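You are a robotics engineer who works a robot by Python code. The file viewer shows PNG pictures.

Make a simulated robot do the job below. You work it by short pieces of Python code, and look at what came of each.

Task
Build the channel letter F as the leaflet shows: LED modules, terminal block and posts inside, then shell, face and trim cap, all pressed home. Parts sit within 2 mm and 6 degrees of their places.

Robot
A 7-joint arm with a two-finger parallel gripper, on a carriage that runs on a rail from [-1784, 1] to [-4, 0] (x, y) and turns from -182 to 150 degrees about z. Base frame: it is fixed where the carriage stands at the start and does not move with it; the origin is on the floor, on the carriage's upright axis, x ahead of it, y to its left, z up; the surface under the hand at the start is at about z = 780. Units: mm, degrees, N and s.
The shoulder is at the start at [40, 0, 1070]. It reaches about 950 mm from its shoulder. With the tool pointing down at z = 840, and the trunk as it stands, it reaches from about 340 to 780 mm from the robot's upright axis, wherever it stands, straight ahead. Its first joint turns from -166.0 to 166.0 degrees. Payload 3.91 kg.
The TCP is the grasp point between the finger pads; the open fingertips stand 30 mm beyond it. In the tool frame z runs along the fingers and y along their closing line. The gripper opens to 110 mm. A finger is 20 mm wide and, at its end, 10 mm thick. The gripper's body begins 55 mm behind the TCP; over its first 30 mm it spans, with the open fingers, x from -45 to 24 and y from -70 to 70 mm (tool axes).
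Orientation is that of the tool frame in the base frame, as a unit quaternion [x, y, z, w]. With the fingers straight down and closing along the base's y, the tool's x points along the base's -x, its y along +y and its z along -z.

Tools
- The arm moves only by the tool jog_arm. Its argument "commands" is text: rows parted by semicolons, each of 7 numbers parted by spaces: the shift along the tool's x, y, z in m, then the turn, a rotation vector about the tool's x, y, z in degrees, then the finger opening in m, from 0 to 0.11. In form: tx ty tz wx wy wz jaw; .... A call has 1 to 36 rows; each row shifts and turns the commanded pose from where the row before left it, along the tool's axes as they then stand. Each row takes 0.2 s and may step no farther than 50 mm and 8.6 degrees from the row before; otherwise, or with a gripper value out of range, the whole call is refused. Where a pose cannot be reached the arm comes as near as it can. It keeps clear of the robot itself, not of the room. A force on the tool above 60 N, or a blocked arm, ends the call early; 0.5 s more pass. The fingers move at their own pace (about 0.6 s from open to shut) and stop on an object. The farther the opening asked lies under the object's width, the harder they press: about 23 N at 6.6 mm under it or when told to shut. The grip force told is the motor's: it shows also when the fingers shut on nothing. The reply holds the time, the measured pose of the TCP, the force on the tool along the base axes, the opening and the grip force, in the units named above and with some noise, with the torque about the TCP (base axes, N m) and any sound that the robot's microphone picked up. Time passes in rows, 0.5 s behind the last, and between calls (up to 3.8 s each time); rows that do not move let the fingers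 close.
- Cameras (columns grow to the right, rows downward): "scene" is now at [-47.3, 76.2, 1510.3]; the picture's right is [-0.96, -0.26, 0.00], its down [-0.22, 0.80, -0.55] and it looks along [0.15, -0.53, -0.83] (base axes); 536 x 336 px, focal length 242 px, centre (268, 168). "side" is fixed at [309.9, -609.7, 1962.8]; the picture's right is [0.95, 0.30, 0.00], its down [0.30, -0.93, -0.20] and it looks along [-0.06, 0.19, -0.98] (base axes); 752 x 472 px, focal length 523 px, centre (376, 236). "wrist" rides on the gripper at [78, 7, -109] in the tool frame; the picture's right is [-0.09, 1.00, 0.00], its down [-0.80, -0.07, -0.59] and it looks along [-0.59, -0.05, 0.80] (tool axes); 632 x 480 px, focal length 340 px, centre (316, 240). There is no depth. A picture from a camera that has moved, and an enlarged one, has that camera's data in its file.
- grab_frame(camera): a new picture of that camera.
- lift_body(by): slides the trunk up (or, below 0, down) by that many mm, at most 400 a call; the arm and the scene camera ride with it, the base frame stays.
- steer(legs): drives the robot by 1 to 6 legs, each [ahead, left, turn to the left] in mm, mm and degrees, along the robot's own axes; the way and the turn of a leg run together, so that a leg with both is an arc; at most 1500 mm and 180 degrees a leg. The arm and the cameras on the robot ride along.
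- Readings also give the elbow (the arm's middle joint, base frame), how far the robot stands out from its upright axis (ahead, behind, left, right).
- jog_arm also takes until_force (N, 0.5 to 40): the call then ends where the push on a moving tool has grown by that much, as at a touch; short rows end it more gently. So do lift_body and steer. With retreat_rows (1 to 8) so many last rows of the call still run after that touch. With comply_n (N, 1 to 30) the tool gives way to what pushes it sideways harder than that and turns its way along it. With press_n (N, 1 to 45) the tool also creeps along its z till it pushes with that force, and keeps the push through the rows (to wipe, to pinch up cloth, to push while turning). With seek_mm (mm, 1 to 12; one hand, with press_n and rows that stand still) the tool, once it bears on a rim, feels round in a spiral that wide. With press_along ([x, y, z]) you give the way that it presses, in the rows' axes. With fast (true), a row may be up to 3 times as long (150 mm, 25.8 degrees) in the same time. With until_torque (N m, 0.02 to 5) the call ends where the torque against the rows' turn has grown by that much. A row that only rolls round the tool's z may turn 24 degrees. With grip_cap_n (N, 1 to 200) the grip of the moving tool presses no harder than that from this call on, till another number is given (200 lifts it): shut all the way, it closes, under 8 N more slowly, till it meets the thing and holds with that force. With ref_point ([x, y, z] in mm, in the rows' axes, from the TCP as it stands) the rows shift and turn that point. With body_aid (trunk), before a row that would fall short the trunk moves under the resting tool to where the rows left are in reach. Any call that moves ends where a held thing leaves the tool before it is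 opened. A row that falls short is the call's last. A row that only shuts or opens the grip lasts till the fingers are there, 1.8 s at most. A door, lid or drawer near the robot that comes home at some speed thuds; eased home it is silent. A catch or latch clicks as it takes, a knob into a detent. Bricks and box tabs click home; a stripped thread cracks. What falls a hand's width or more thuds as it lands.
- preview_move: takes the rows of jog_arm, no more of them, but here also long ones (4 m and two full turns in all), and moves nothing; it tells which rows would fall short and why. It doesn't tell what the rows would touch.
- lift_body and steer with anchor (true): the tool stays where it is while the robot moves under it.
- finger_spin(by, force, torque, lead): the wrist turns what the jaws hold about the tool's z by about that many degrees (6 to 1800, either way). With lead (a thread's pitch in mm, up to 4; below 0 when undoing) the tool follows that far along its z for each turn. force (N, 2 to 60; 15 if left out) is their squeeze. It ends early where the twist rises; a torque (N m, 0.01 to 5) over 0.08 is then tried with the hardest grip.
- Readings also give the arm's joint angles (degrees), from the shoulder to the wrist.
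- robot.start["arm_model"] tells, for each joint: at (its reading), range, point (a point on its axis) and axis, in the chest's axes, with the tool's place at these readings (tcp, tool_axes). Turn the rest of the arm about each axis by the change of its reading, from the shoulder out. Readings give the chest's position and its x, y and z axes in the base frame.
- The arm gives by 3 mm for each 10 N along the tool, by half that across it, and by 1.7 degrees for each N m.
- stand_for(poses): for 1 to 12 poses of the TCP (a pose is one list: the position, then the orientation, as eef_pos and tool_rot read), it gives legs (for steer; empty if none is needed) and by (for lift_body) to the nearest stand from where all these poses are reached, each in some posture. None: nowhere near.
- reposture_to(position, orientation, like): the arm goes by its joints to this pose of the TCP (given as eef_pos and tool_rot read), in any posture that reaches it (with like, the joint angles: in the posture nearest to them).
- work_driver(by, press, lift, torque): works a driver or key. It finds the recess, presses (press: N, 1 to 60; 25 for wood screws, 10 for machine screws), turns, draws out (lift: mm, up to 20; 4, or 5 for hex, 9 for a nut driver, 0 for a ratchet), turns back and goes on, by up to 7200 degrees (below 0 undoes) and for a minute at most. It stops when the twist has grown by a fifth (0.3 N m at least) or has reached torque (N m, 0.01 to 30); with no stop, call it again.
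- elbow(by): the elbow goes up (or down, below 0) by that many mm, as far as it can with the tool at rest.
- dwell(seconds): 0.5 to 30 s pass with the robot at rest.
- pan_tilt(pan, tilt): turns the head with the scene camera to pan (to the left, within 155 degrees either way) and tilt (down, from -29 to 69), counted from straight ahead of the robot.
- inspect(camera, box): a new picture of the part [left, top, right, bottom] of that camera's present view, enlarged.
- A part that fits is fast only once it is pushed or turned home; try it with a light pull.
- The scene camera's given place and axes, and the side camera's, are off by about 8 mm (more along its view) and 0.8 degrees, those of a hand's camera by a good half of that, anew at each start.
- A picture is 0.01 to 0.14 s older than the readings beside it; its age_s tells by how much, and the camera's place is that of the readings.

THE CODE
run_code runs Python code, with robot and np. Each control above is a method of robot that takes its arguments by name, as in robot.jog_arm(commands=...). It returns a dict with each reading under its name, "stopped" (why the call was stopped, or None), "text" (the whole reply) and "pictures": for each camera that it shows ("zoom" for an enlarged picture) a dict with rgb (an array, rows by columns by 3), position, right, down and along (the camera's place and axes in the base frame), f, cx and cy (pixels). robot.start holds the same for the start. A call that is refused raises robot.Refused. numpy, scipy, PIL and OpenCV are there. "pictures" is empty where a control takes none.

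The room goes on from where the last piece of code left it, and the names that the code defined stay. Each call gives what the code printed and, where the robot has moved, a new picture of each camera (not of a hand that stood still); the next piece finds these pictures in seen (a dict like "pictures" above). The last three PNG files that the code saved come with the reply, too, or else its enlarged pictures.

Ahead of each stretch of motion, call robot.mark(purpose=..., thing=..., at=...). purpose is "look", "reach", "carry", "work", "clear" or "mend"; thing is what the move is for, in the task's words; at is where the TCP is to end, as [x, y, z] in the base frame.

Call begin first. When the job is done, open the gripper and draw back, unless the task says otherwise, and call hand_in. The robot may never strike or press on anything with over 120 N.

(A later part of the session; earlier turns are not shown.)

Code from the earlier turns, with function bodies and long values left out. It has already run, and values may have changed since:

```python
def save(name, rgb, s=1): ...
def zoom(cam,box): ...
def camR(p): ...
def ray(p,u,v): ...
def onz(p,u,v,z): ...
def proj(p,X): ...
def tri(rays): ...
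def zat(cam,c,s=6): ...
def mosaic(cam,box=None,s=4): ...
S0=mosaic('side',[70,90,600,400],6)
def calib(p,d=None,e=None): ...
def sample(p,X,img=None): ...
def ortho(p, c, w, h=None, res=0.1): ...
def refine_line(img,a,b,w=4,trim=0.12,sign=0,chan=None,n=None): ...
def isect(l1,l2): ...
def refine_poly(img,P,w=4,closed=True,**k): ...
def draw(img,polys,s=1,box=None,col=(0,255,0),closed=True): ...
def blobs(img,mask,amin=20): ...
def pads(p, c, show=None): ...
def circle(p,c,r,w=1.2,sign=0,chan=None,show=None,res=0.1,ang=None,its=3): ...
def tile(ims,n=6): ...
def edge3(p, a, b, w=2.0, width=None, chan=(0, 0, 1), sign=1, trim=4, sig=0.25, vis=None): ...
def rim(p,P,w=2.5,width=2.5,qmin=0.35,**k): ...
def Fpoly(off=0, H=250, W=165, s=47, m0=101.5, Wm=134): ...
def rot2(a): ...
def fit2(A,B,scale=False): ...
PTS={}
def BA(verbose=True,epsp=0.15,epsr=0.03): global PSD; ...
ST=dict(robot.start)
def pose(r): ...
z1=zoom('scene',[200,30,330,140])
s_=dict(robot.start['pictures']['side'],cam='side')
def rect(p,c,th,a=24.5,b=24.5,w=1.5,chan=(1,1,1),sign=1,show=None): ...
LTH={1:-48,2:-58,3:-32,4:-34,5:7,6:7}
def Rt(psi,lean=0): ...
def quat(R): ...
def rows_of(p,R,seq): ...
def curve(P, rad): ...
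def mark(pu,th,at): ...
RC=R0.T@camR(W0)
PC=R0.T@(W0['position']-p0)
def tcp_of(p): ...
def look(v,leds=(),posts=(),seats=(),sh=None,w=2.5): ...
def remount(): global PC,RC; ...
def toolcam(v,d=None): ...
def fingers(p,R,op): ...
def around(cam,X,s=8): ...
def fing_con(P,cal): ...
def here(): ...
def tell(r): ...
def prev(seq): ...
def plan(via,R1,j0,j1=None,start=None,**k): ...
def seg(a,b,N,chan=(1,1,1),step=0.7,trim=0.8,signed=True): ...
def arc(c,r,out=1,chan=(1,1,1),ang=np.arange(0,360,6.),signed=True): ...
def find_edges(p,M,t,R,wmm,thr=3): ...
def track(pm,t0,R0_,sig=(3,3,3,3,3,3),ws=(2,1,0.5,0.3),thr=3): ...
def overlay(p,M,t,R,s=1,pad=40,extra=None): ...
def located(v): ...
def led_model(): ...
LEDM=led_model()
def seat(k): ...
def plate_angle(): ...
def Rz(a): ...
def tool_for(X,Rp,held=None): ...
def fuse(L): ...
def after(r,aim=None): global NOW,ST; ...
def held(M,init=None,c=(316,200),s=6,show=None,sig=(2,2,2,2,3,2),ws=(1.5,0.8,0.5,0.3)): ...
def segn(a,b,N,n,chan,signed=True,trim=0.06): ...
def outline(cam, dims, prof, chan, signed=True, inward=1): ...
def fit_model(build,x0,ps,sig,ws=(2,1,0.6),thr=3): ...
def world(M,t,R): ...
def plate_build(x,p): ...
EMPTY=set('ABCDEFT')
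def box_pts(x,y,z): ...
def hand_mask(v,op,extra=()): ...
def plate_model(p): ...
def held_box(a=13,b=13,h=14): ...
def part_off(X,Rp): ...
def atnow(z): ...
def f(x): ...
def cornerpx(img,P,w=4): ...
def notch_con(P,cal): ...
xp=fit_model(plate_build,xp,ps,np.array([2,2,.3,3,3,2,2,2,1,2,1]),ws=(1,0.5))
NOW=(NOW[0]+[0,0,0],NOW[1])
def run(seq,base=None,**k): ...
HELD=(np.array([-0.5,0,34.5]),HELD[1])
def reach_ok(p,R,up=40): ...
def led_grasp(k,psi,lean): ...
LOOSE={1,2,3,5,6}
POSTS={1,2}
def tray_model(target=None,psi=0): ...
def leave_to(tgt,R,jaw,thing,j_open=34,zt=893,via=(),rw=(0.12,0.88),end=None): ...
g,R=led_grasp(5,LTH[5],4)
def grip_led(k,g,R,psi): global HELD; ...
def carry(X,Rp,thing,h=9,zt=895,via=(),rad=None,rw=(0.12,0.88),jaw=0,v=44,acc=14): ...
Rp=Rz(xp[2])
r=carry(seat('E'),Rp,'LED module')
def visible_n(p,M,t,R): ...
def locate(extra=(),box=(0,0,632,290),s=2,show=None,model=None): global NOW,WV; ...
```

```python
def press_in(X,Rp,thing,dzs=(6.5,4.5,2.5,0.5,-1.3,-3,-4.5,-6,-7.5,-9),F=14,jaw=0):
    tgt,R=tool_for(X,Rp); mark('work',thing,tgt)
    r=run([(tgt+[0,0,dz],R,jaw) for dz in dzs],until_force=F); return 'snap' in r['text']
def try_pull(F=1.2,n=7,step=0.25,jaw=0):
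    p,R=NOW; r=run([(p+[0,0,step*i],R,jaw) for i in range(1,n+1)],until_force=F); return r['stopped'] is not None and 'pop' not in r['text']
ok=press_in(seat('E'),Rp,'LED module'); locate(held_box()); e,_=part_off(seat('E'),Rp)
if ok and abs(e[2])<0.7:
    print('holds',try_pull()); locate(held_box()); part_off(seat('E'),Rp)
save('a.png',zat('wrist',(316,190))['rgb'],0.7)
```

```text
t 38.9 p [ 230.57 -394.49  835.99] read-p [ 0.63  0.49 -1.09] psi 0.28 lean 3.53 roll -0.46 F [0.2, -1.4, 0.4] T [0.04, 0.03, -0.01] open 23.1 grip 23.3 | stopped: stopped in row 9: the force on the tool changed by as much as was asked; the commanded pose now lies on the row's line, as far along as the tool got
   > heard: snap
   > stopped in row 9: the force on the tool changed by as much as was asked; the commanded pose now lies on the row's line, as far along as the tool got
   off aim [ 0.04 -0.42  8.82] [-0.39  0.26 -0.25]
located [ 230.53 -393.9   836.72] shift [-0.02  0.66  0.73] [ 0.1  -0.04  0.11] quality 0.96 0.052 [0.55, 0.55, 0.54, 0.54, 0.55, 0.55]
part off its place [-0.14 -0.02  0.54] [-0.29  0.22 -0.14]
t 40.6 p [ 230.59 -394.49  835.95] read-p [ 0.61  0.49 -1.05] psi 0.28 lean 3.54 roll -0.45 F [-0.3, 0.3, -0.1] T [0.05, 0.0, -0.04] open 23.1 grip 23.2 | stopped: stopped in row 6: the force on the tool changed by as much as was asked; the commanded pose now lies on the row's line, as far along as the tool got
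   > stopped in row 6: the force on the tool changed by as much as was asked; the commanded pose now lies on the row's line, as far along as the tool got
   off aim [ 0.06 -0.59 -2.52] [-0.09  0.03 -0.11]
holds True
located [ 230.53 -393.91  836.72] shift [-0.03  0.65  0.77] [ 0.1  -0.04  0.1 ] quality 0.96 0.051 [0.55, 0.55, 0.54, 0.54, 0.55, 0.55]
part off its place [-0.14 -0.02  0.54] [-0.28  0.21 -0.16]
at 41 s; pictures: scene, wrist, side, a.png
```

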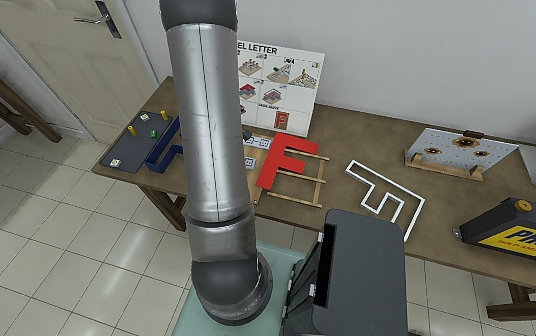

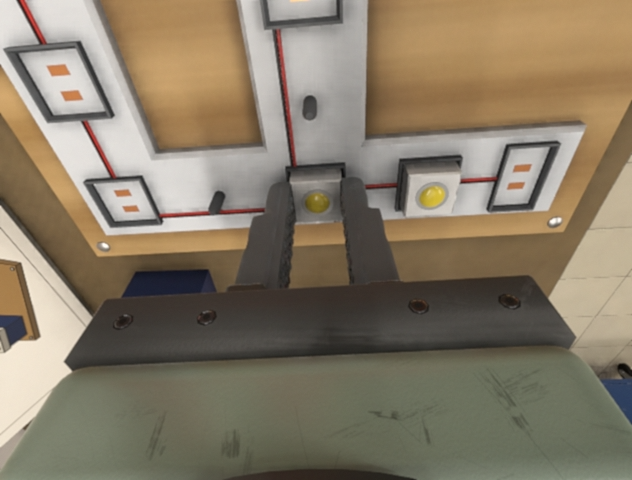

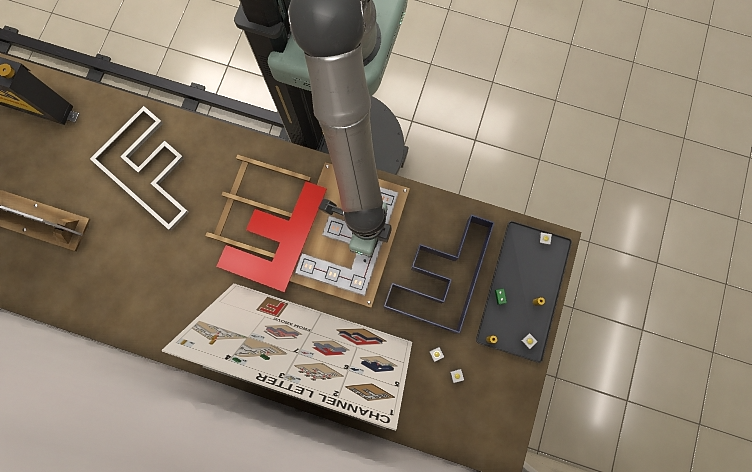

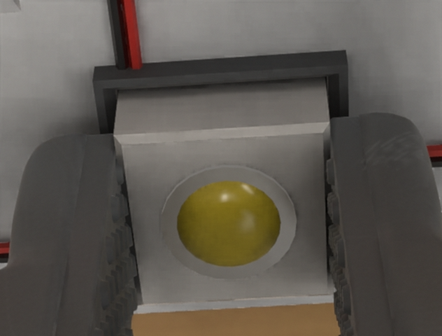

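```python
EMPTY.discard('E')
g,R=led_grasp(3,LTH[3],12)
r=leave_to(g+[0,0,25],R,38,'LED module',j_open=38,end=g)
q=locate(model=tray_model(3,LTH[3]),show='a.png'); print(NOW[0]-g, r['joint angles'],r['trunk travel left (down, up)'])
```

```text
15 rows: every row is in reach
t 44.3 p [ 625.36 -500.4   846.03] read-p [1.44 0.7  0.67] psi -31.04 lean 11.94 roll 0.00 F [-0.9, -0.6, -0.4] T [0.01, -0.01, -0.01] open 38.0 grip 0.0 | stopped: None
   off aim [1.21 0.15 0.9 ] [0.07 0.1  0.31]
located [ 625.22 -500.53  846.17] shift [-0.15 -0.16  0.14] [-0.09  0.01  0.08] quality 0.86 0.039 [0.54, 0.54, 0.54, 0.54, 0.54, 0.54]
[ 0.46 -0.05 25.59] [40.1, 75.1, -3.2, 34.4, 5.8, 58.8, -12.1] [-515.0, 75.0]
at 44 s; pictures: scene, wrist, side, a.png
```

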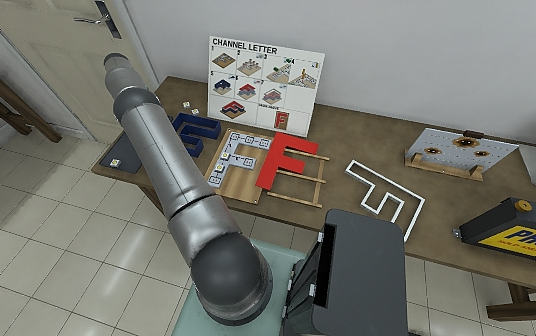

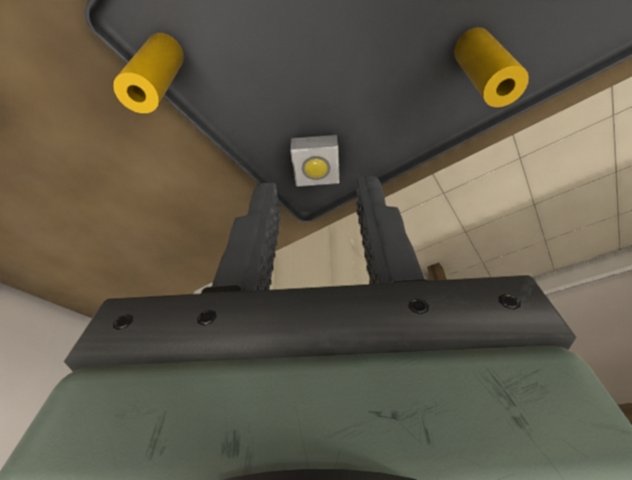

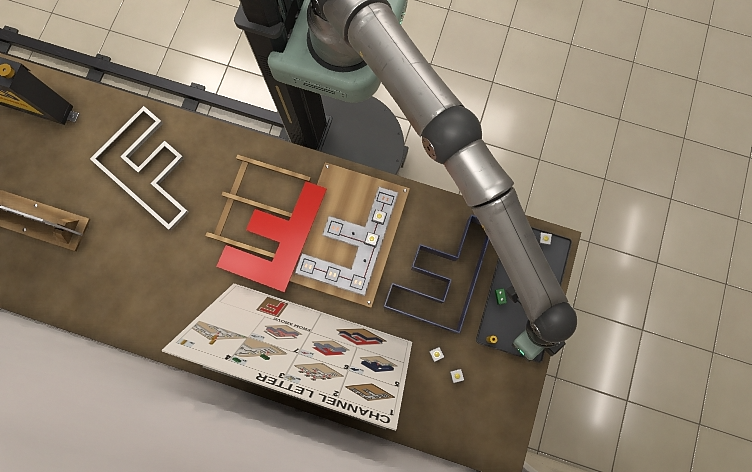

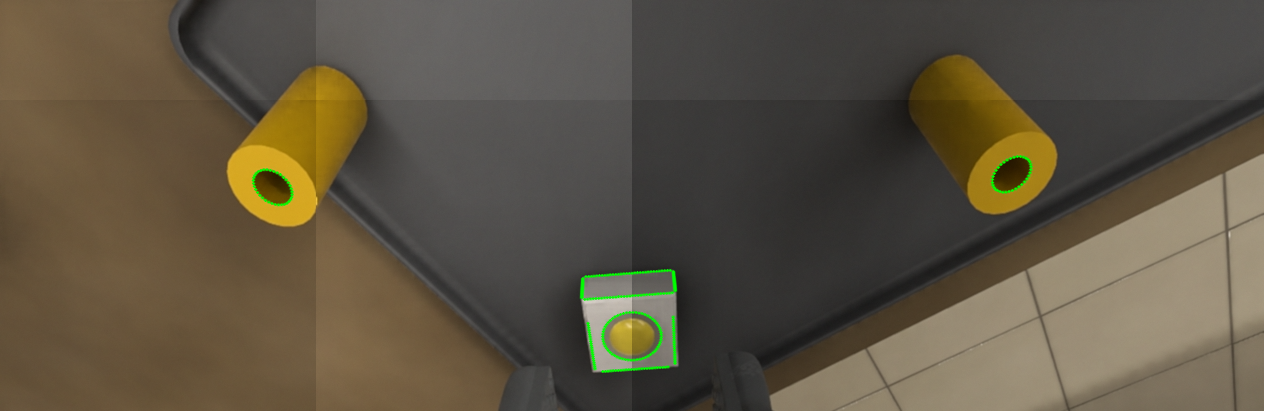

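```python
grip_led(3,g,R,LTH[3])
Rp=Rz(xp[2]); r=carry(seat('C'),Rp,'LED module')
locate(held_box(),show='a.png'); H=held(LEDM,sig=(2,1,1,.3,2,.5)); part_off(seat('C'),Rp)
```

```text
t 45.9 p [ 624.81 -500.89  820.79] read-p [0.59 0.99 0.41] psi -31.28 lean 12.11 roll 0.11 F [-0.5, -0.4, -0.7] T [0.01, 0.0, 0.03] open 22.8 grip 23.1 | stopped: None
   off aim [ 0.11 -0.83  0.43] [ 0.08 -0.3  -0.16]
held [ 2.96  0.02 37.61] change [ 0.68  0.02 -0.45 -0.01  0.15 -0.06] (0.81, 0.035)
LED bottom z 783.4030087963332 vs 783.8563185559578
14 rows: every row is in reach
t 49.1 p [ 227.61 -494.91  846.19] read-p [0.99 0.11 0.11] psi 0.13 lean 12.21 roll -0.00 F [0.2, -0.3, 0.1] T [0.02, -0.02, -0.02] open 22.8 grip 23.4 | stopped: None
   off aim [ 1.75  0.1  -0.24] [-0.03 -0.13 -0.12]
located [ 227.6  -493.76  846.18] shift [-0.03  1.16 -0.02] [ 0.02  0.03 -0.03] quality 0.85 0.06 [0.32, 0.32, 0.21, 0.22, 0.32, 0.32]
held [ 3.01  0.02 37.62] change [-0.05 -0.   -0.02 -0.01  0.15 -0.01] (0.89, 0.042)
part off its place [0.89 1.19 8.87] [ 0.   -0.03 -0.09]
at 49 s; pictures: scene, wrist, side, b.png, a.png
```

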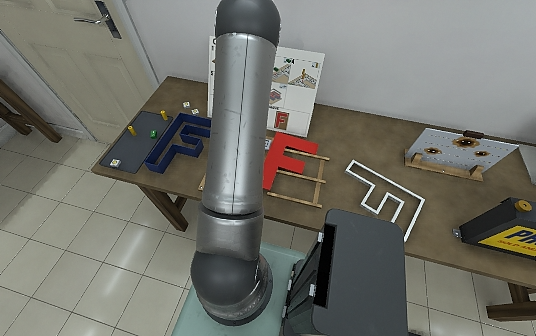

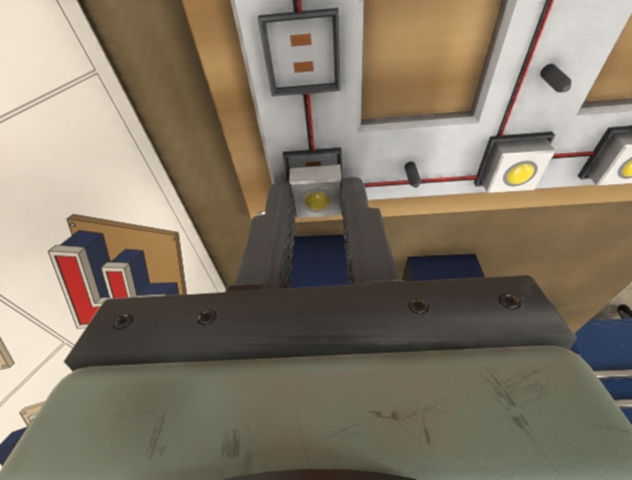

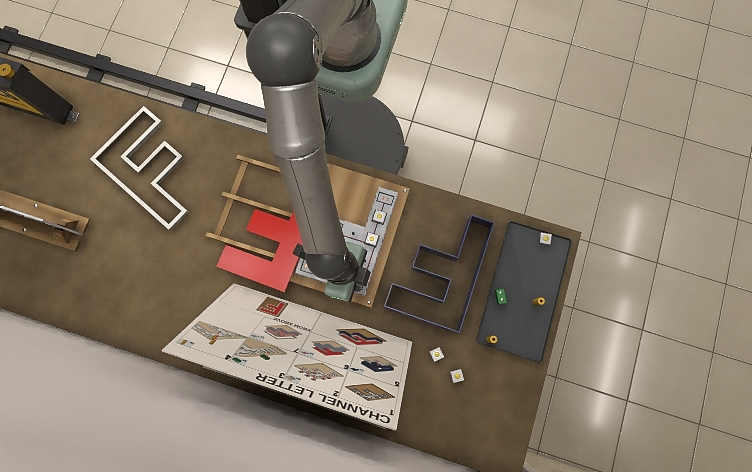

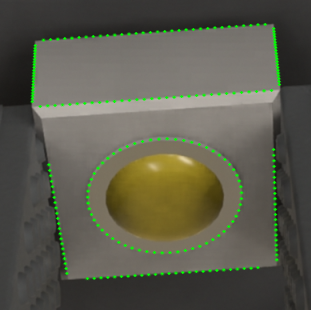

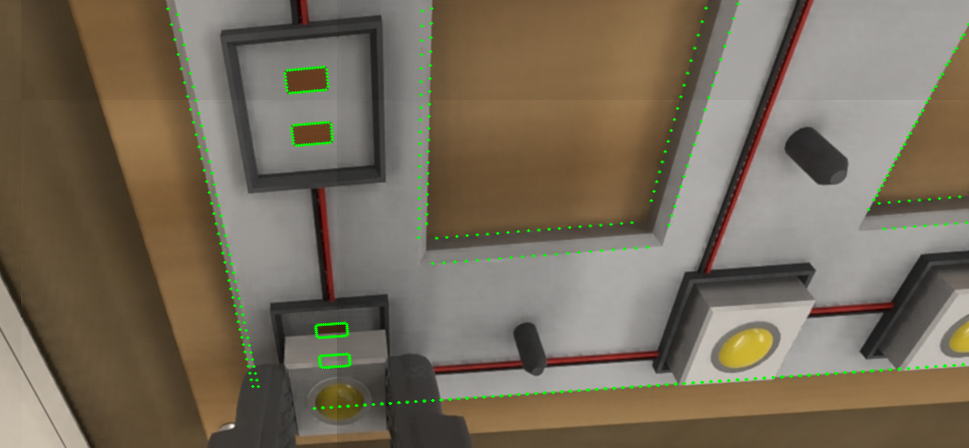

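```python
ok=press_in(seat('C'),Rp,'LED module'); locate(held_box()); e,_=part_off(seat('C'),Rp)
if ok and abs(e[2])<0.8:
    print('holds',try_pull()); EMPTY.discard('C')
save('a.png',zat('wrist',(316,190))['rgb'],0.7)
LF=[tri([ray(calib(S0),*a),ray(calib(z1),*b)])[0] for a,b in (((923/0.45,679/0.45),(92,268)),((443/0.45,522/0.45),(394,330)))]+[tri([ray(calib(s_),*a),ray(calib(z1),*b)])[0] for a,b in (((397,430),(98,17)),((162,350),(451,72)))]
print(LF)
u,v_=np.meshgrid(np.linspace(0,1,60),np.linspace(0,1,60)); u=u.reshape(-1,1);v_=v_.reshape(-1,1)
def ringpts(P,n=25): return np.concatenate([np.linspace(P[i],P[(i+1)%len(P)],n) for i in range(len(P))])
OB={'leaflet':(LF[0]*(1-u)+LF[1]*u)*(1-v_)+(LF[2]*(1-u)+LF[3]*u)*v_}
sp=ringpts([PTS[f'shell{i}'] for i in range(10)],40); OB['shell']=np.concatenate([sp-[0,0,d] for d in (0,15,30,45)])
for k in (1,2): OB[f'post{k}']=np.concatenate([arc(PTS[f'post{k}']-[0,0,d],7.6)[:,:3] for d in (0,10,20,30)])
def clear(seq,names=None):
    out={}
    for nm in (names or OB):
        best=1e9
        for i,(p,R,j) in enumerate(seq):
            Q=(OB[nm]-p)@R; j=max(j,ST['opening'] if j<12 else j)
            B=[((-45,-70,-85),(24,70,-55)),((-75,-55,-260),(55,55,-85)),((55,-20,-135),(105,35,-85))]
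            for sg in (-1,1):
                ys=sorted((sg*j/2,sg*(j/2+11))); B.append(((-10,ys[0],10),(10,ys[1],30))); ys=sorted((sg*j/2,sg*(j/2+18))); B.append(((-13,ys[0],-55),(13,ys[1],10)))
            d=min(np.linalg.norm(np.maximum(np.maximum(np.array(a)-Q,Q-np.array(b)),0),axis=1).min() for a,b in B)
            if d<best: best=d;out[nm]=(round(float(d),1),i)
    print('clearance',out); return min(v[0] for v in out.values())
for k,psi,l in ((2,LTH[2],12),(1,LTH[1],0),(1,LTH[1]-90,0)):
    g,R=led_grasp(k,psi,l); print(k,psi); clear([(g+[0,0,d],R,38) for d in (0,20,40,70)])
```

```text
t 51.5 p [ 226.52 -496.17  837.36] read-p [-0.42 -0.43 -0.16] psi 0.01 lean 12.30 roll -0.05 F [0.5, -0.6, -0.5] T [-0.02, -0.05, -0.01] open 22.8 grip 23.0 | stopped: stopped in row 9: the force on the tool changed by as much as was asked; the commanded pose now lies on the row's line, as far along as the tool got
   > heard: snap
   > stopped in row 9: the force on the tool changed by as much as was asked; the commanded pose now lies on the row's line, as far along as the tool got
   off aim [-0.21 -1.21  9.05] [-0.06 -0.15 -0.18]
located [ 226.85 -494.91  837.41] shift [0.3  1.29 0.04] [0.05 0.06 0.03] quality 0.84 0.041 [0.29, 0.29, 0.19, 0.19, 0.29, 0.29]
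part off its place [0.18 0.03 0.1 ] [-0.02 -0.09 -0.16]
t 52.2 p [ 226.52 -496.18  837.36] read-p [-0.42 -0.42 -0.16] psi 0.00 lean 12.30 roll -0.06 F [0.4, -1.1, -0.6] T [0.05, -0.05, 0.0] open 22.8 grip 22.8 | stopped: stopped in row 1: the force on the tool changed by as much as was asked; the commanded pose now lies on the row's line, as far along as the tool got
   > stopped in row 1: the force on the tool changed by as much as was asked; the commanded pose now lies on the row's line, as far along as the tool got
   off aim [-0.33 -1.27 -1.8 ] [-0.05 -0.06 -0.03]
holds True
[array([ 385.5 , -580.73,  780.16]), array([ -34.17, -579.91,  781.13]), array([ 386.26, -732.11, 1044.99]), array([ -33.78, -730.17, 1045.64])]
2 -58.41
clearance {'leaflet': (32.9, 0), 'shell': (48.3, 0), 'post1': (47.8, 0), 'post2': (159.6, 0)}
1 -47.51
clearance {'leaflet': (0.6, 0), 'shell': (23.5, 0), 'post1': (64.4, 0), 'post2': (180.4, 0)}
1 -137.51
clearance {'leaflet': (6.8, 0), 'shell': (22.9, 0), 'post1': (78.4, 0), 'post2': (159.3, 0)}
at 52 s; pictures: scene, wrist, side, a.png
```

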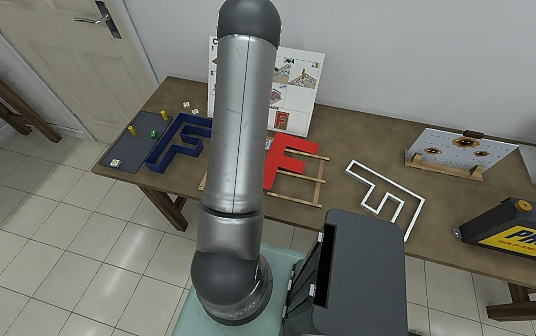

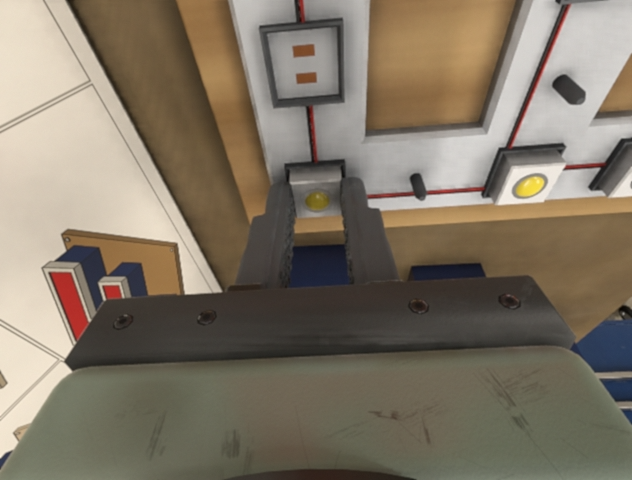

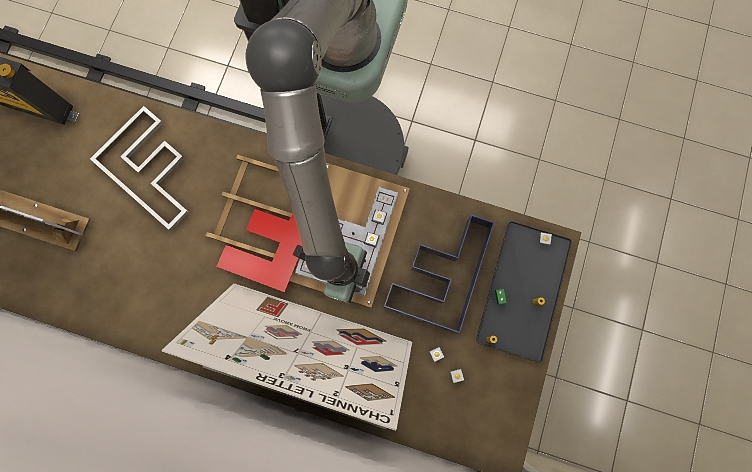

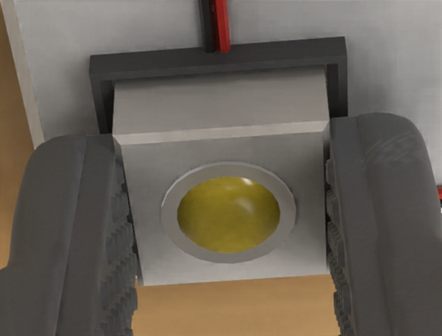

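```python
try_pull.__defaults__=(1.5,8,0.25,0)
h=try_pull(); print('holds',h); assert h
def leave_to(tgt,R,jaw,thing,j_open=38,zt=893,via=(),rw=(0.12,0.88),end=None,cmin=12,names=None):
    p,Q=NOW
    seq=plan([np.r_[p[:2],zt],*via,np.r_[tgt[:2],zt],tgt],R,j_open,jaw,rad=[(38,60)]+[60]*len(via)+[(60,33)],rw=rw,jw=(0.2,0.5))
    seq=[(p,Q,j_open)]+seq
    assert clear(seq,names)>cmin and prev(seq)
    mark('reach',thing,tgt if end is None else end); return run(seq)
def carry(X,Rp,thing,h=9,zt=895,via=(),rad=None,rw=(0.12,0.88),jaw=0,v=44,acc=14,names=None):
    tgt,R=tool_for(X+[0,0,h],Rp); p=NOW[0]
    seq=plan([np.r_[p[:2],zt],*via,np.r_[tgt[:2],zt],tgt],R,jaw,rad=rad or [(33,60)]+[60]*len(via)+[(40,35)],rw=rw,v=v,acc=acc)
    assert clear(seq,names)>12 and prev(seq)
    mark('carry',thing,tgt-[0,0,h]); return run(seq)
g,R=led_grasp(2,LTH[2],12)
r=leave_to(g+[0,0,25],R,38,'LED module',via=[(410,-525,893)],end=g)
q=locate(model=tray_model(2,LTH[2]),show='a.png'); print(NOW[0]-g, r['joint angles'],r['trunk travel left (down, up)'])
```

```text
t 53.0 p [ 226.52 -496.18  837.36] read-p [-0.42 -0.42 -0.16] psi 0.00 lean 12.30 roll -0.06 F [0.7, -0.8, 0.6] T [0.05, -0.03, 0.0] open 22.8 grip 22.8 | stopped: stopped in row 1: the force on the tool changed by as much as was asked; the commanded pose now lies on the row's line, as far along as the tool got
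   > stopped in row 1: the force on the tool changed by as much as was asked; the commanded pose now lies on the row's line, as far along as the tool got
   off aim [-0. -0. -2.] [-0. -0. -0.]
holds True
clearance {'leaflet': (36.6, 13), 'shell': (31.5, 5), 'post1': (61.8, 13), 'post2': (168.1, 13)}
14 rows: every row is in reach
t 56.5 p [ 496.57 -616.99  841.26] read-p [ 0.73  0.59 -0.56] psi -58.35 lean 11.81 roll 0.07 F [-0.6, 0.0, -0.6] T [-0.02, -0.02, -0.04] open 38.1 grip 0.1 | stopped: None
   off aim [ 0.49  1.61 -0.89] [0.4  0.07 0.12]
located [ 495.49 -615.58  840.59] shift [-1.15  1.5  -0.7 ] [0.14 0.13 0.07] quality 0.86 0.044 [0.67, 0.67, 0.66, 0.14, 0.67, 0.67]
[-0.83  2.22 23.89] [49.6, 74.8, -11.8, 36.6, 12.0, 57.7, 1.3] [-515.0, 75.0]
at 56 s; pictures: scene, wrist, side, a.png
```

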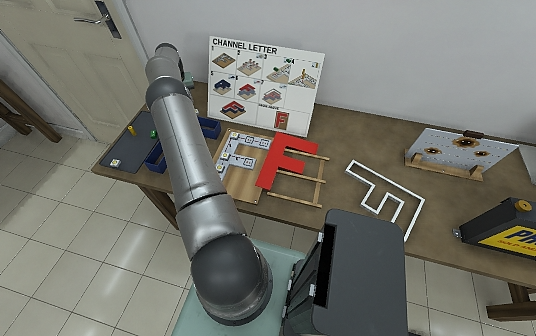

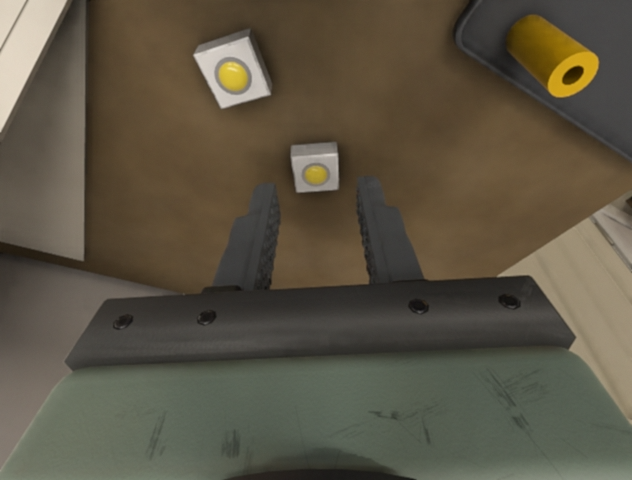

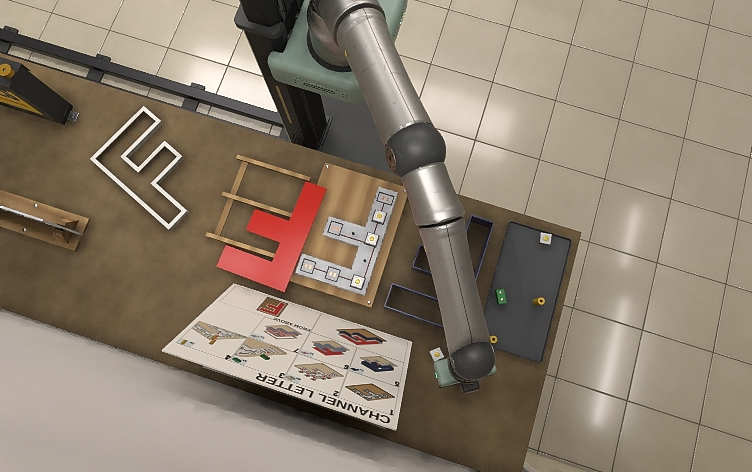

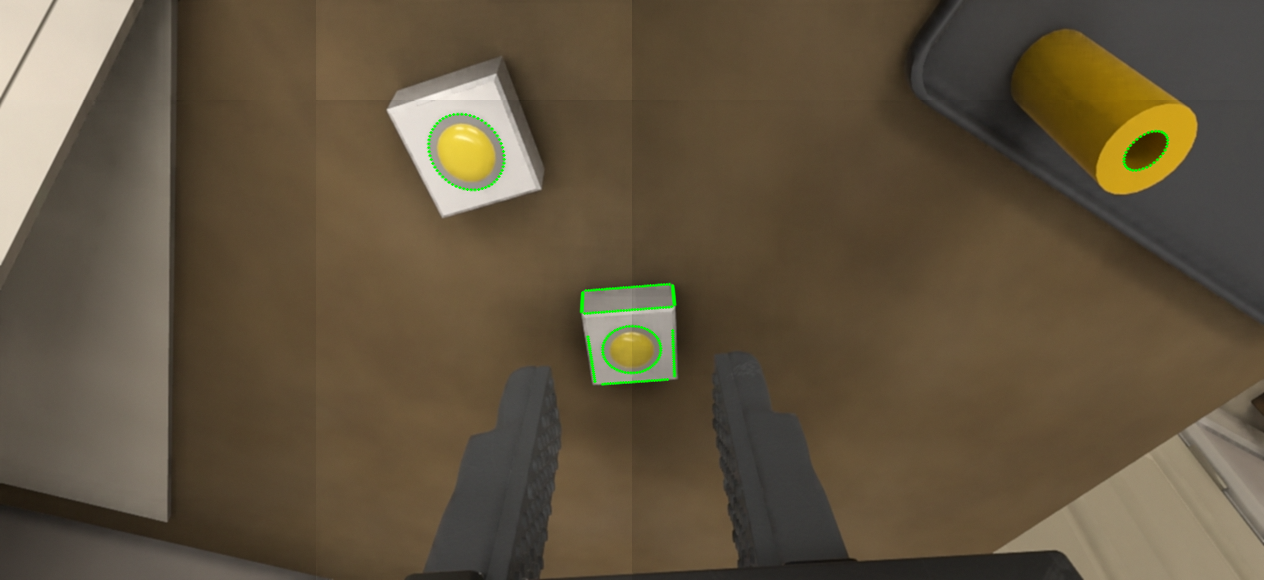

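```python
grip_led(2,g,R,LTH[2])
Rp=Rz(xp[2]-90); r=carry(seat('B'),Rp,'LED module',via=[(400,-525,895)])
locate(held_box(),show='a.png'); H=held(LEDM,sig=(2,1,1,.3,2,.5)); part_off(seat('B'),Rp)
```

```text
t 58.1 p [ 496.34 -618.16  816.71] read-p [0.56 0.26 0.29] psi -58.32 lean 12.08 roll -0.02 F [0.6, -0.1, 0.2] T [0.01, -0.02, 0.01] open 23.0 grip 23.2 | stopped: None
   off aim [ 0.04 -0.73  0.01] [-0.16 -0.05  0.19]
held [ 2.88  0.01 37.  ] change [ 0.68  0.01 -0.05 -0.02  0.01  0.04] (0.75, 0.029)
LED bottom z 779.9269637452697 vs 779.9806688195927
clearance {'leaflet': (33.7, 0), 'shell': (33.5, 7), 'post1': (56.2, 0), 'post2': (162.6, 0)}
14 rows: every row is in reach
t 61.3 p [ 173.05 -489.79  845.88] read-p [ 0.85 -0.11  0.32] psi -89.88 lean 12.06 roll -0.14 F [-0.3, 0.3, 0.3] T [-0.01, -0.02, 0.01] open 23.0 grip 23.0 | stopped: None
   off aim [0.39 0.11 0.31] [-0.11  0.31  0.06]
located [ 173.81 -488.31  846.02] shift [0.7  1.41 0.16] [-0.13  0.11 -0.01] quality 0.74 0.064 [0.28, 0.28, 0.14, 0.15, 0.22, 0.28]
held [ 3.19  0.02 36.48] change [-0.41  0.01  0.44  0.01  4.05  0.01] (0.6, 0.021)
part off its place [0.8  1.42 9.31] [-0.19  0.26  0.02]
at 61 s; pictures: scene, wrist, side, b.png, a.png
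```

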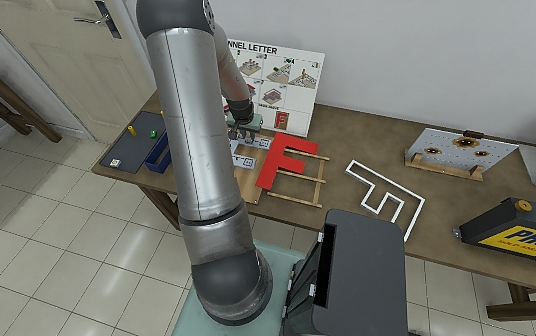

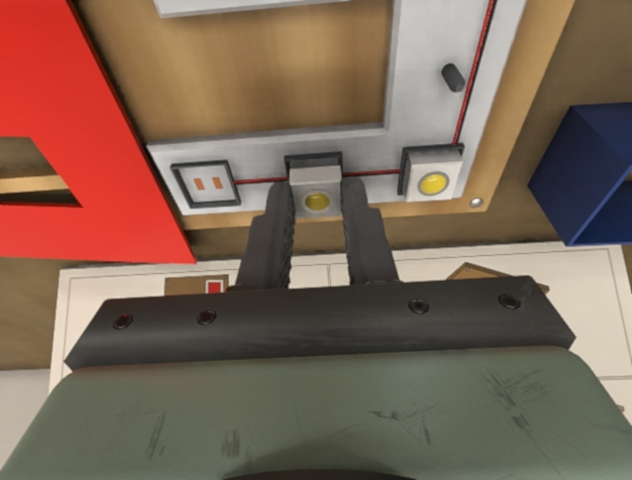

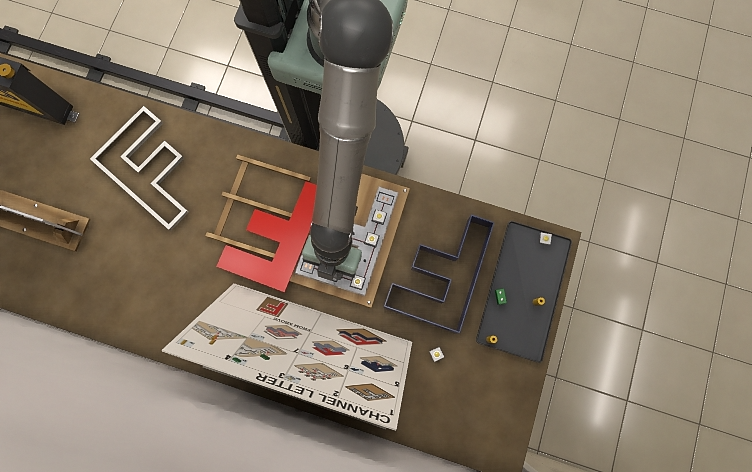

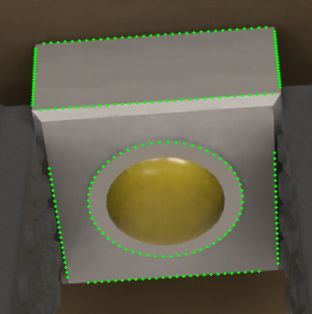

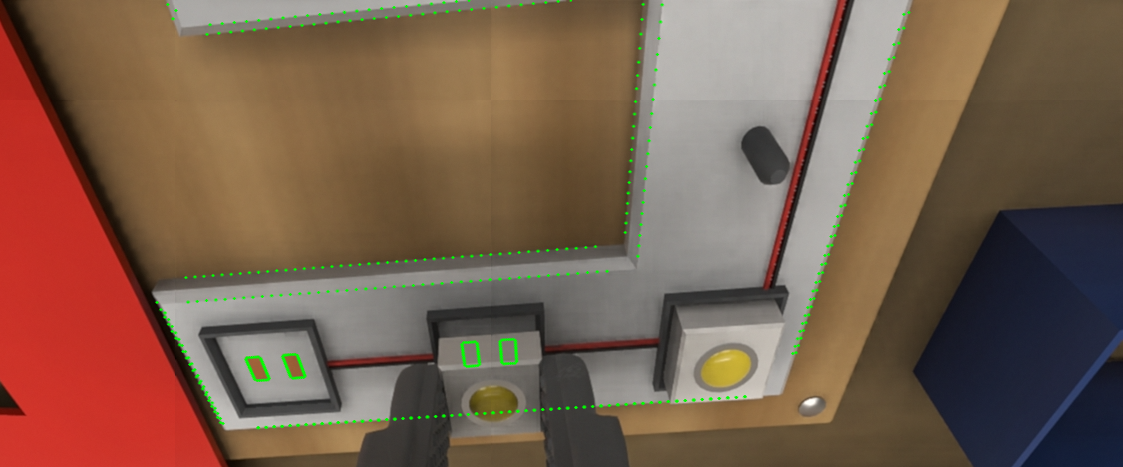

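```python
z=zat('wrist',(316,200),6); z['cam']='wrist'; save('a.png',overlay(toolcam(z),LEDM,*HELD,2))
```

```text
at 61 s; pictures: a.png
```

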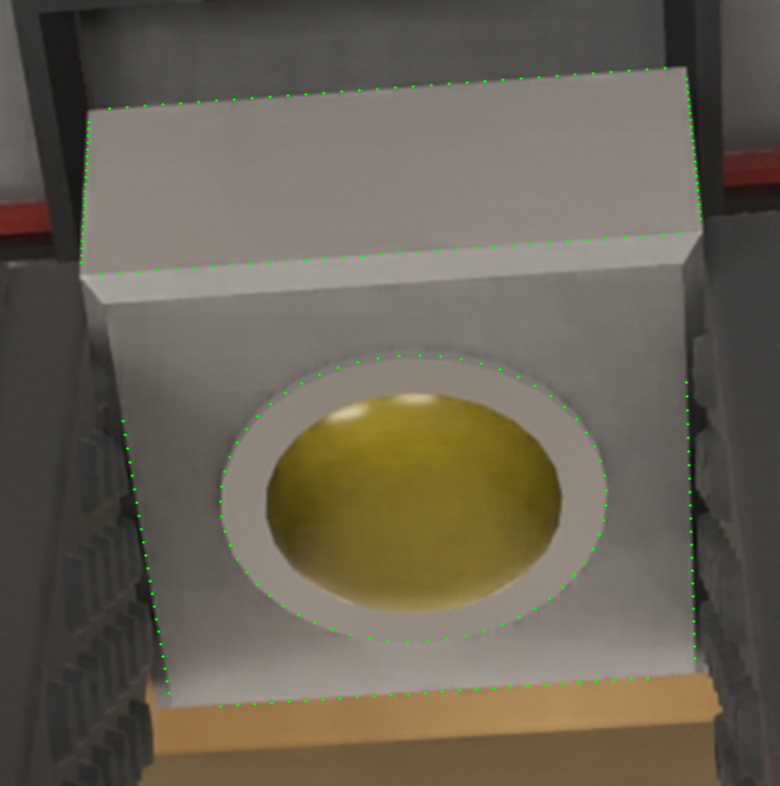

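```python
ok=press_in(seat('B'),Rp,'LED module'); locate(held_box()); e,_=part_off(seat('B'),Rp)
if ok and abs(e[2])<0.8:
    print('holds',try_pull()); EMPTY.discard('B')
tc=toolcam('W1')
for uv in ((105,298),(530,276)): print(onz(tc,uv[0]*3,uv[1]*3,-55))
for uv in ((67,365),(575,342)):
    o,d=ray(tc,uv[0]*3,uv[1]*3); print(o+d*(24-o[0])/d[0])
p,R=NOW
z=around('side',p+[0,0,80],5); L=[proj(calib(z),p+np.array([(24,-y,zz),(24,y,zz),(-x,y,zz),(-x,-y,zz)])@R.T) for x,y,zz in ((24,50,-55),(45,70,-85))]
save('a.png',draw(z['rgb'],L,1.5))
z=around('scene',p+[0,0,30],6); L=[proj(calib(z),p+np.array([(24,-y,zz),(24,y,zz),(-x,y,zz),(-x,-y,zz)])@R.T) for x,y,zz in ((24,50,-55),(45,70,-85))]
save('b.png',draw(z['rgb'],L,2))
```

```text
t 63.5 p [ 172.23 -491.14  836.55] read-p [0.97 0.44 0.15] psi -89.86 lean 12.08 roll 0.08 F [0.2, 0.1, -0.3] T [-0.03, 0.06, 0.03] open 23.0 grip 23.1 | stopped: stopped in row 9: the force on the tool changed by as much as was asked; the commanded pose now lies on the row's line, as far along as the tool got
   > heard: snap
   > stopped in row 9: the force on the tool changed by as much as was asked; the commanded pose now lies on the row's line, as far along as the tool got
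   off aim [-0.63 -1.29  8.83] [-0.07 -0.06  0.05]
located [ 172.76 -489.79  837.03] shift [0.55 1.28 0.5 ] [-0.13 -0.03  0.01] quality 0.72 0.042 [0.28, 0.28, 0.12, 0.15, 0.28, 0.28]
part off its place [-0.03 -0.07  0.33] [-0.2  -0.09  0.06]
t 65.5 p [ 172.23 -491.12  836.53] read-p [0.97 0.42 0.17] psi -89.86 lean 12.07 roll 0.08 F [0.2, 0.6, -0.3] T [-0.04, 0.05, 0.02] open 23.0 grip 22.7 | stopped: stopped in row 7: the force on the tool changed by as much as was asked; the commanded pose now lies on the row's line, as far along as the tool got
   > stopped in row 7: the force on the tool changed by as much as was asked; the commanded pose now lies on the row's line, as far along as the tool got
   off aim [-0.53 -1.33 -2.5 ] [ 0.14  0.03 -0.02]
holds True
[ 22.55 -55.32 -55.  ]
[ 21.59  55.54 -55.  ]
[ 24.   -52.21 -76.11]
[ 24.    53.08 -76.44]
at 65 s; pictures: scene, wrist, side, a.png, b.png
```

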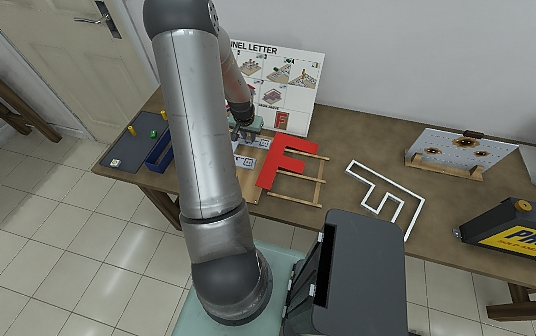

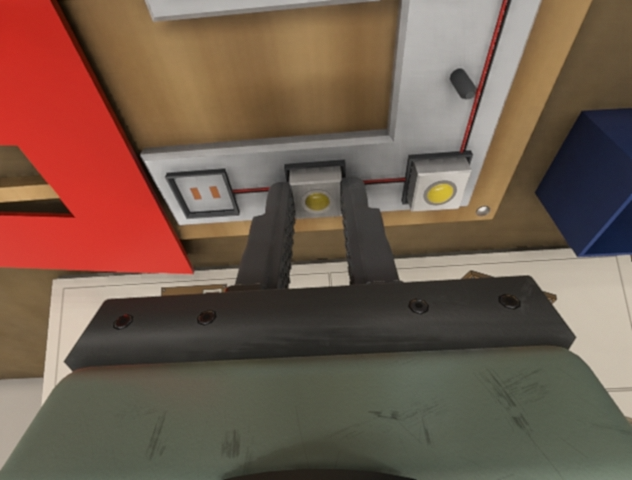

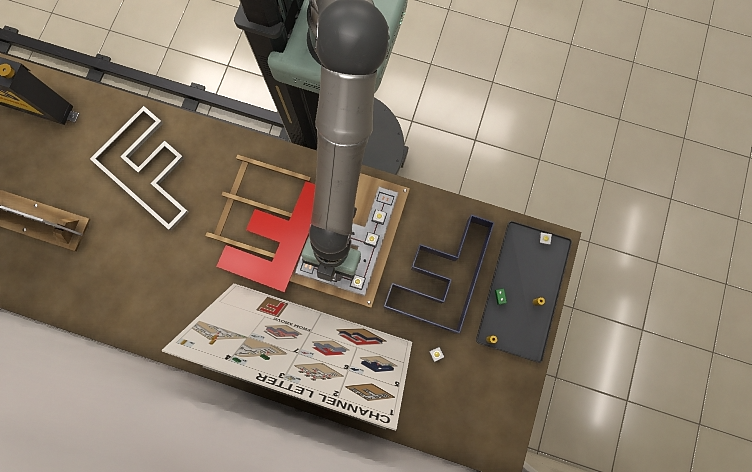

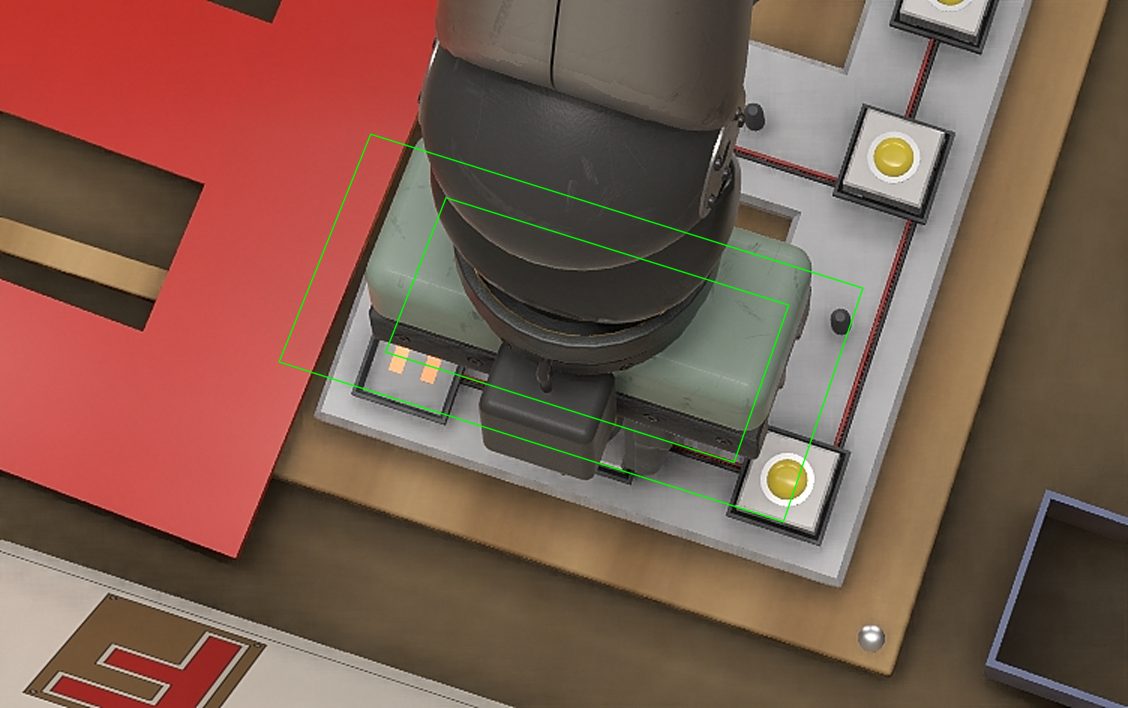

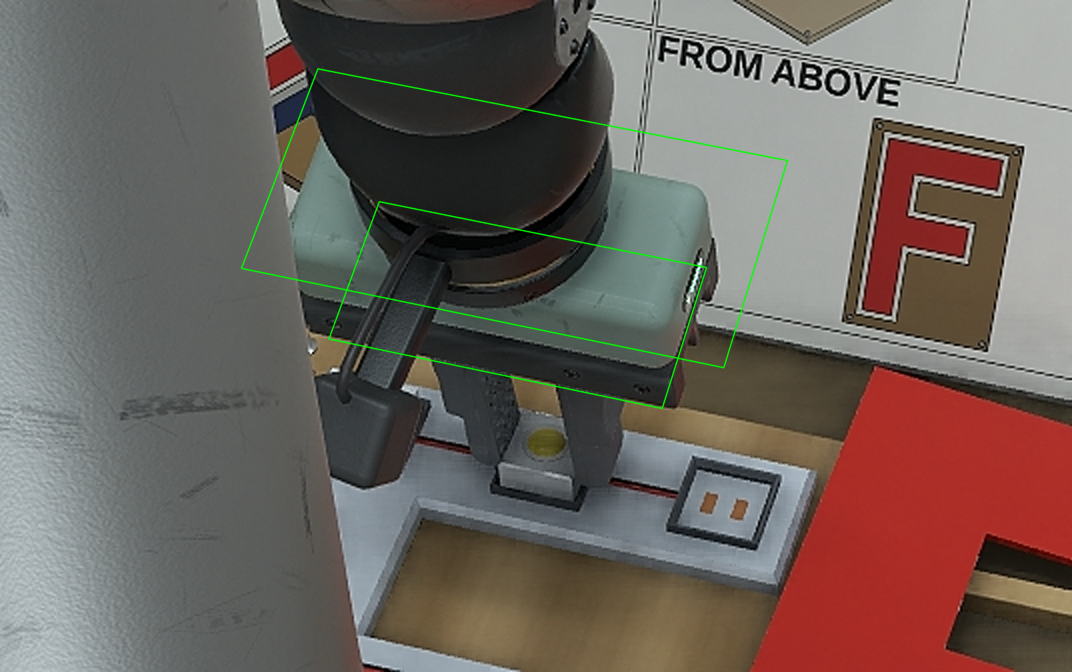

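```python
def clear(seq,names=None):
    out={}
    for nm in (names or OB):
        best=1e9
        for i,(p,R,j) in enumerate(seq):
            Q=(OB[nm]-p)@R; j=max(j,ST['opening'] if j<1 else j)
            B=[((-45,-70,-85),(24,70,-55)),((-26,-56,-110),(26,56,-85)),((-58,-20,-135),(0,20,-85)),((-46,-46,-260),(46,46,-100)),((55,-20,-135),(105,35,-85))]
            for sg in (-1,1):
                ys=sorted((sg*j/2,sg*(j/2+11))); B.append(((-10,ys[0],10),(10,ys[1],30))); ys=sorted((sg*j/2,sg*(j/2+18))); B.append(((-13,ys[0],-55),(13,ys[1],10)))
            d=min(np.linalg.norm(np.maximum(np.maximum(np.array(a)-Q,Q-np.array(b)),0),axis=1).min() for a,b in B)
            if d<best: best=d;out[nm]=(round(float(d),1),i)
    print('clearance',out); return min(v[0] for v in out.values())
g,R=led_grasp(1,LTH[1]-90,0)
r=leave_to(g+[0,0,25],R,38,'LED module',via=[(380,-525,893)],end=g)
q=locate(model=tray_model(1,LTH[1]-90),show='a.png'); print(NOW[0]-g, r['joint angles'],r['trunk travel left (down, up)'])
```

```text
clearance {'leaflet': (31.6, 12), 'shell': (22.9, 12), 'post1': (100.3, 12), 'post2': (172.9, 12)}
13 rows: every row is in reach
t 68.9 p [ 443.68 -592.55  842.11] read-p [ 0.22 -0.05  0.69] psi -137.47 lean -0.12 roll 0.07 F [-0.3, 0.3, -0.3] T [0.02, 0.0, 0.01] open 37.9 grip 0.0 | stopped: None
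   off aim [-0.38 -1.31  1.84] [ 0.02 -0.14  0.04]
located [ 442.98 -591.74  840.78] shift [-0.64  0.84 -1.33] [ 0.06 -0.11 -0.03] quality 0.81 0.034 [0.52, 0.52, 0.17, 0.28, 0.52, 0.52]
[-1.08 -0.5  25.51] [45.9, 73.7, -29.1, 42.3, 30.1, 69.0, 71.1] [-515.0, 75.0]
at 69 s; pictures: scene, wrist, side, a.png
```

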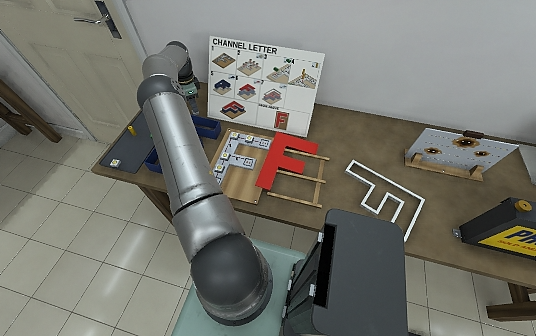

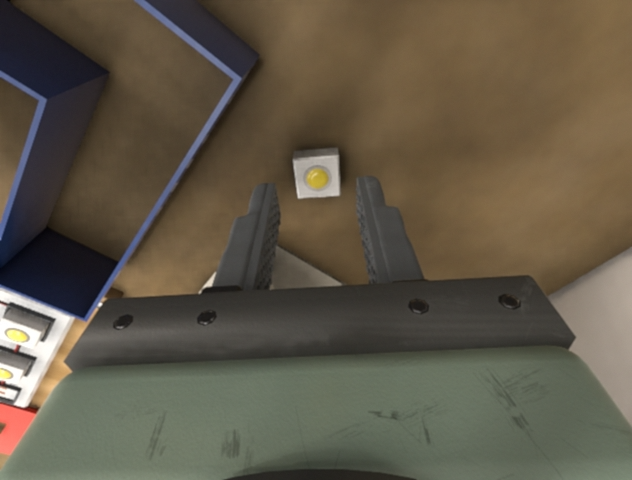

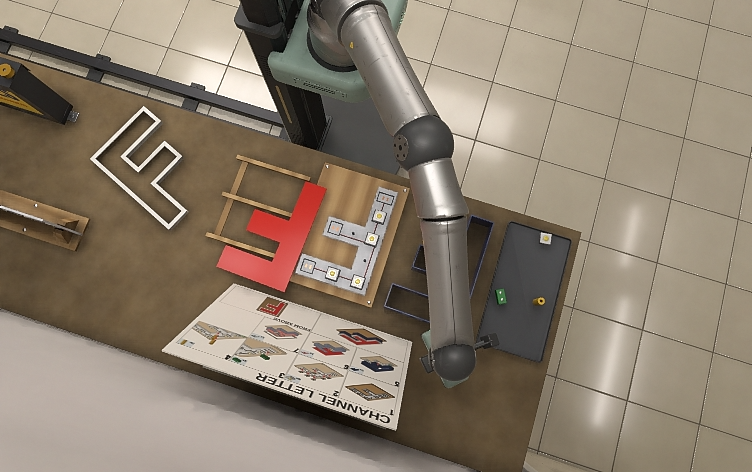

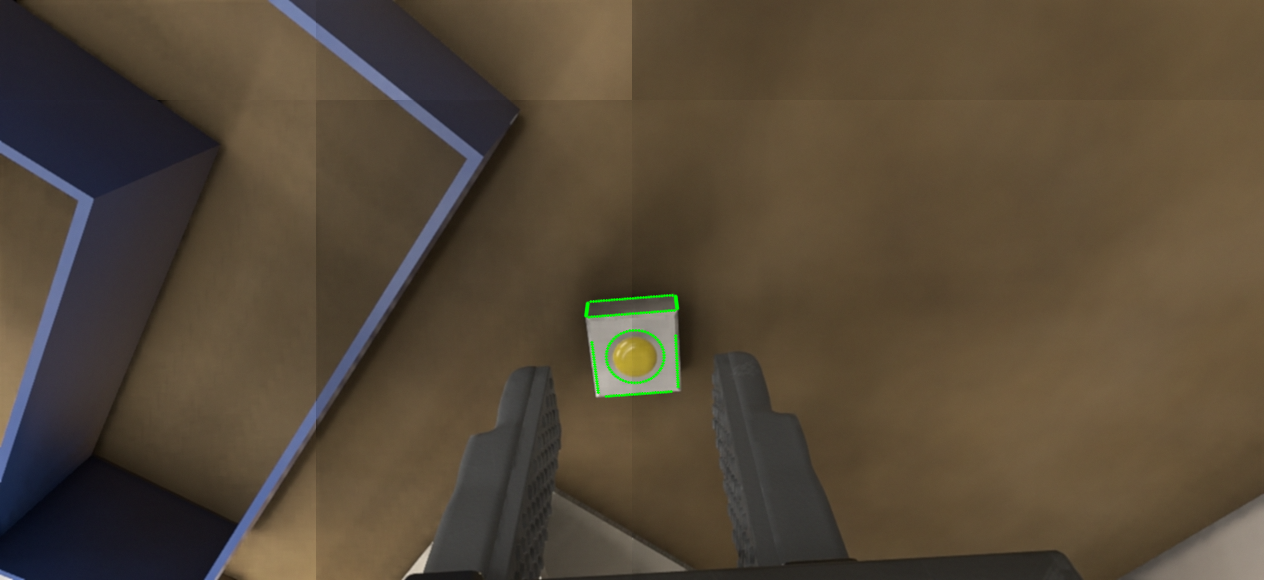

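```python
WL1=WV
grip_led(1,g+[0,0,0.2],R,LTH[1]-90)
print([PTS[f'face{i}'] for i in (0,1,9)])
Rp=Rz(xp[2]-90); r=carry(seat('A'),Rp,'LED module',via=[(370,-520,895)])
locate(held_box(),show='a.png'); H=held(LEDM,sig=(1,1,.5,.3,.5,.5),ws=(.6,.4,.3)); part_off(seat('A'),Rp)
```

```text
t 70.5 p [ 444.27 -591.81  815.4 ] read-p [ 1.53 -0.39 -0.9 ] psi -137.47 lean -0.02 roll 0.09 F [0.1, 0.2, -0.2] T [-0.03, -0.02, -0.01] open 23.0 grip 23.0 | stopped: None
   off aim [ 0.43 -1.14 -0.13] [-0.11 -0.14  0.07]
held [-0.22  0.01 35.64] change [ 0.44  0.01 -0.2  -0.08 -0.11  0.32] (0.78, 0.028)
LED bottom z 779.7614808540898 vs 779.9636591907426
[array([  83.51, -565.16,  800.02]), array([ -85.35, -556.69,  785.69]), array([  96.12, -310.88,  800.23])]
clearance {'leaflet': (25.7, 0), 'shell': (28.9, 0), 'post1': (87.6, 0), 'post2': (164.2, 0)}
14 rows: every row is in reach
t 73.7 p [ 116.52 -493.73  847.1 ] read-p [ 0.18 -0.07  0.1 ] psi -90.37 lean -0.12 roll -0.07 F [0.5, -0.6, 0.4] T [-0.02, -0.02, -0.03] open 23.0 grip 23.2 | stopped: None
   off aim [1.6  0.71 2.53] [ 0.    0.15 -0.18]
located [ 117.14 -491.59  846.75] shift [ 0.55  2.04 -0.34] [-0.19  0.13  0.01] quality 0.72 0.083 [0.22, 0.16, 0.16, 0.16, 0.22, 0.22]
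held [-0.3   0.   35.71] change [ 0.08 -0.01 -0.07 -0.02 -0.02  0.04] (0.81, 0.016)
part off its place [ 2.05  2.74 11.18] [-0.19  0.28 -0.17]
at 74 s; pictures: scene, wrist, side, b.png, a.png
```

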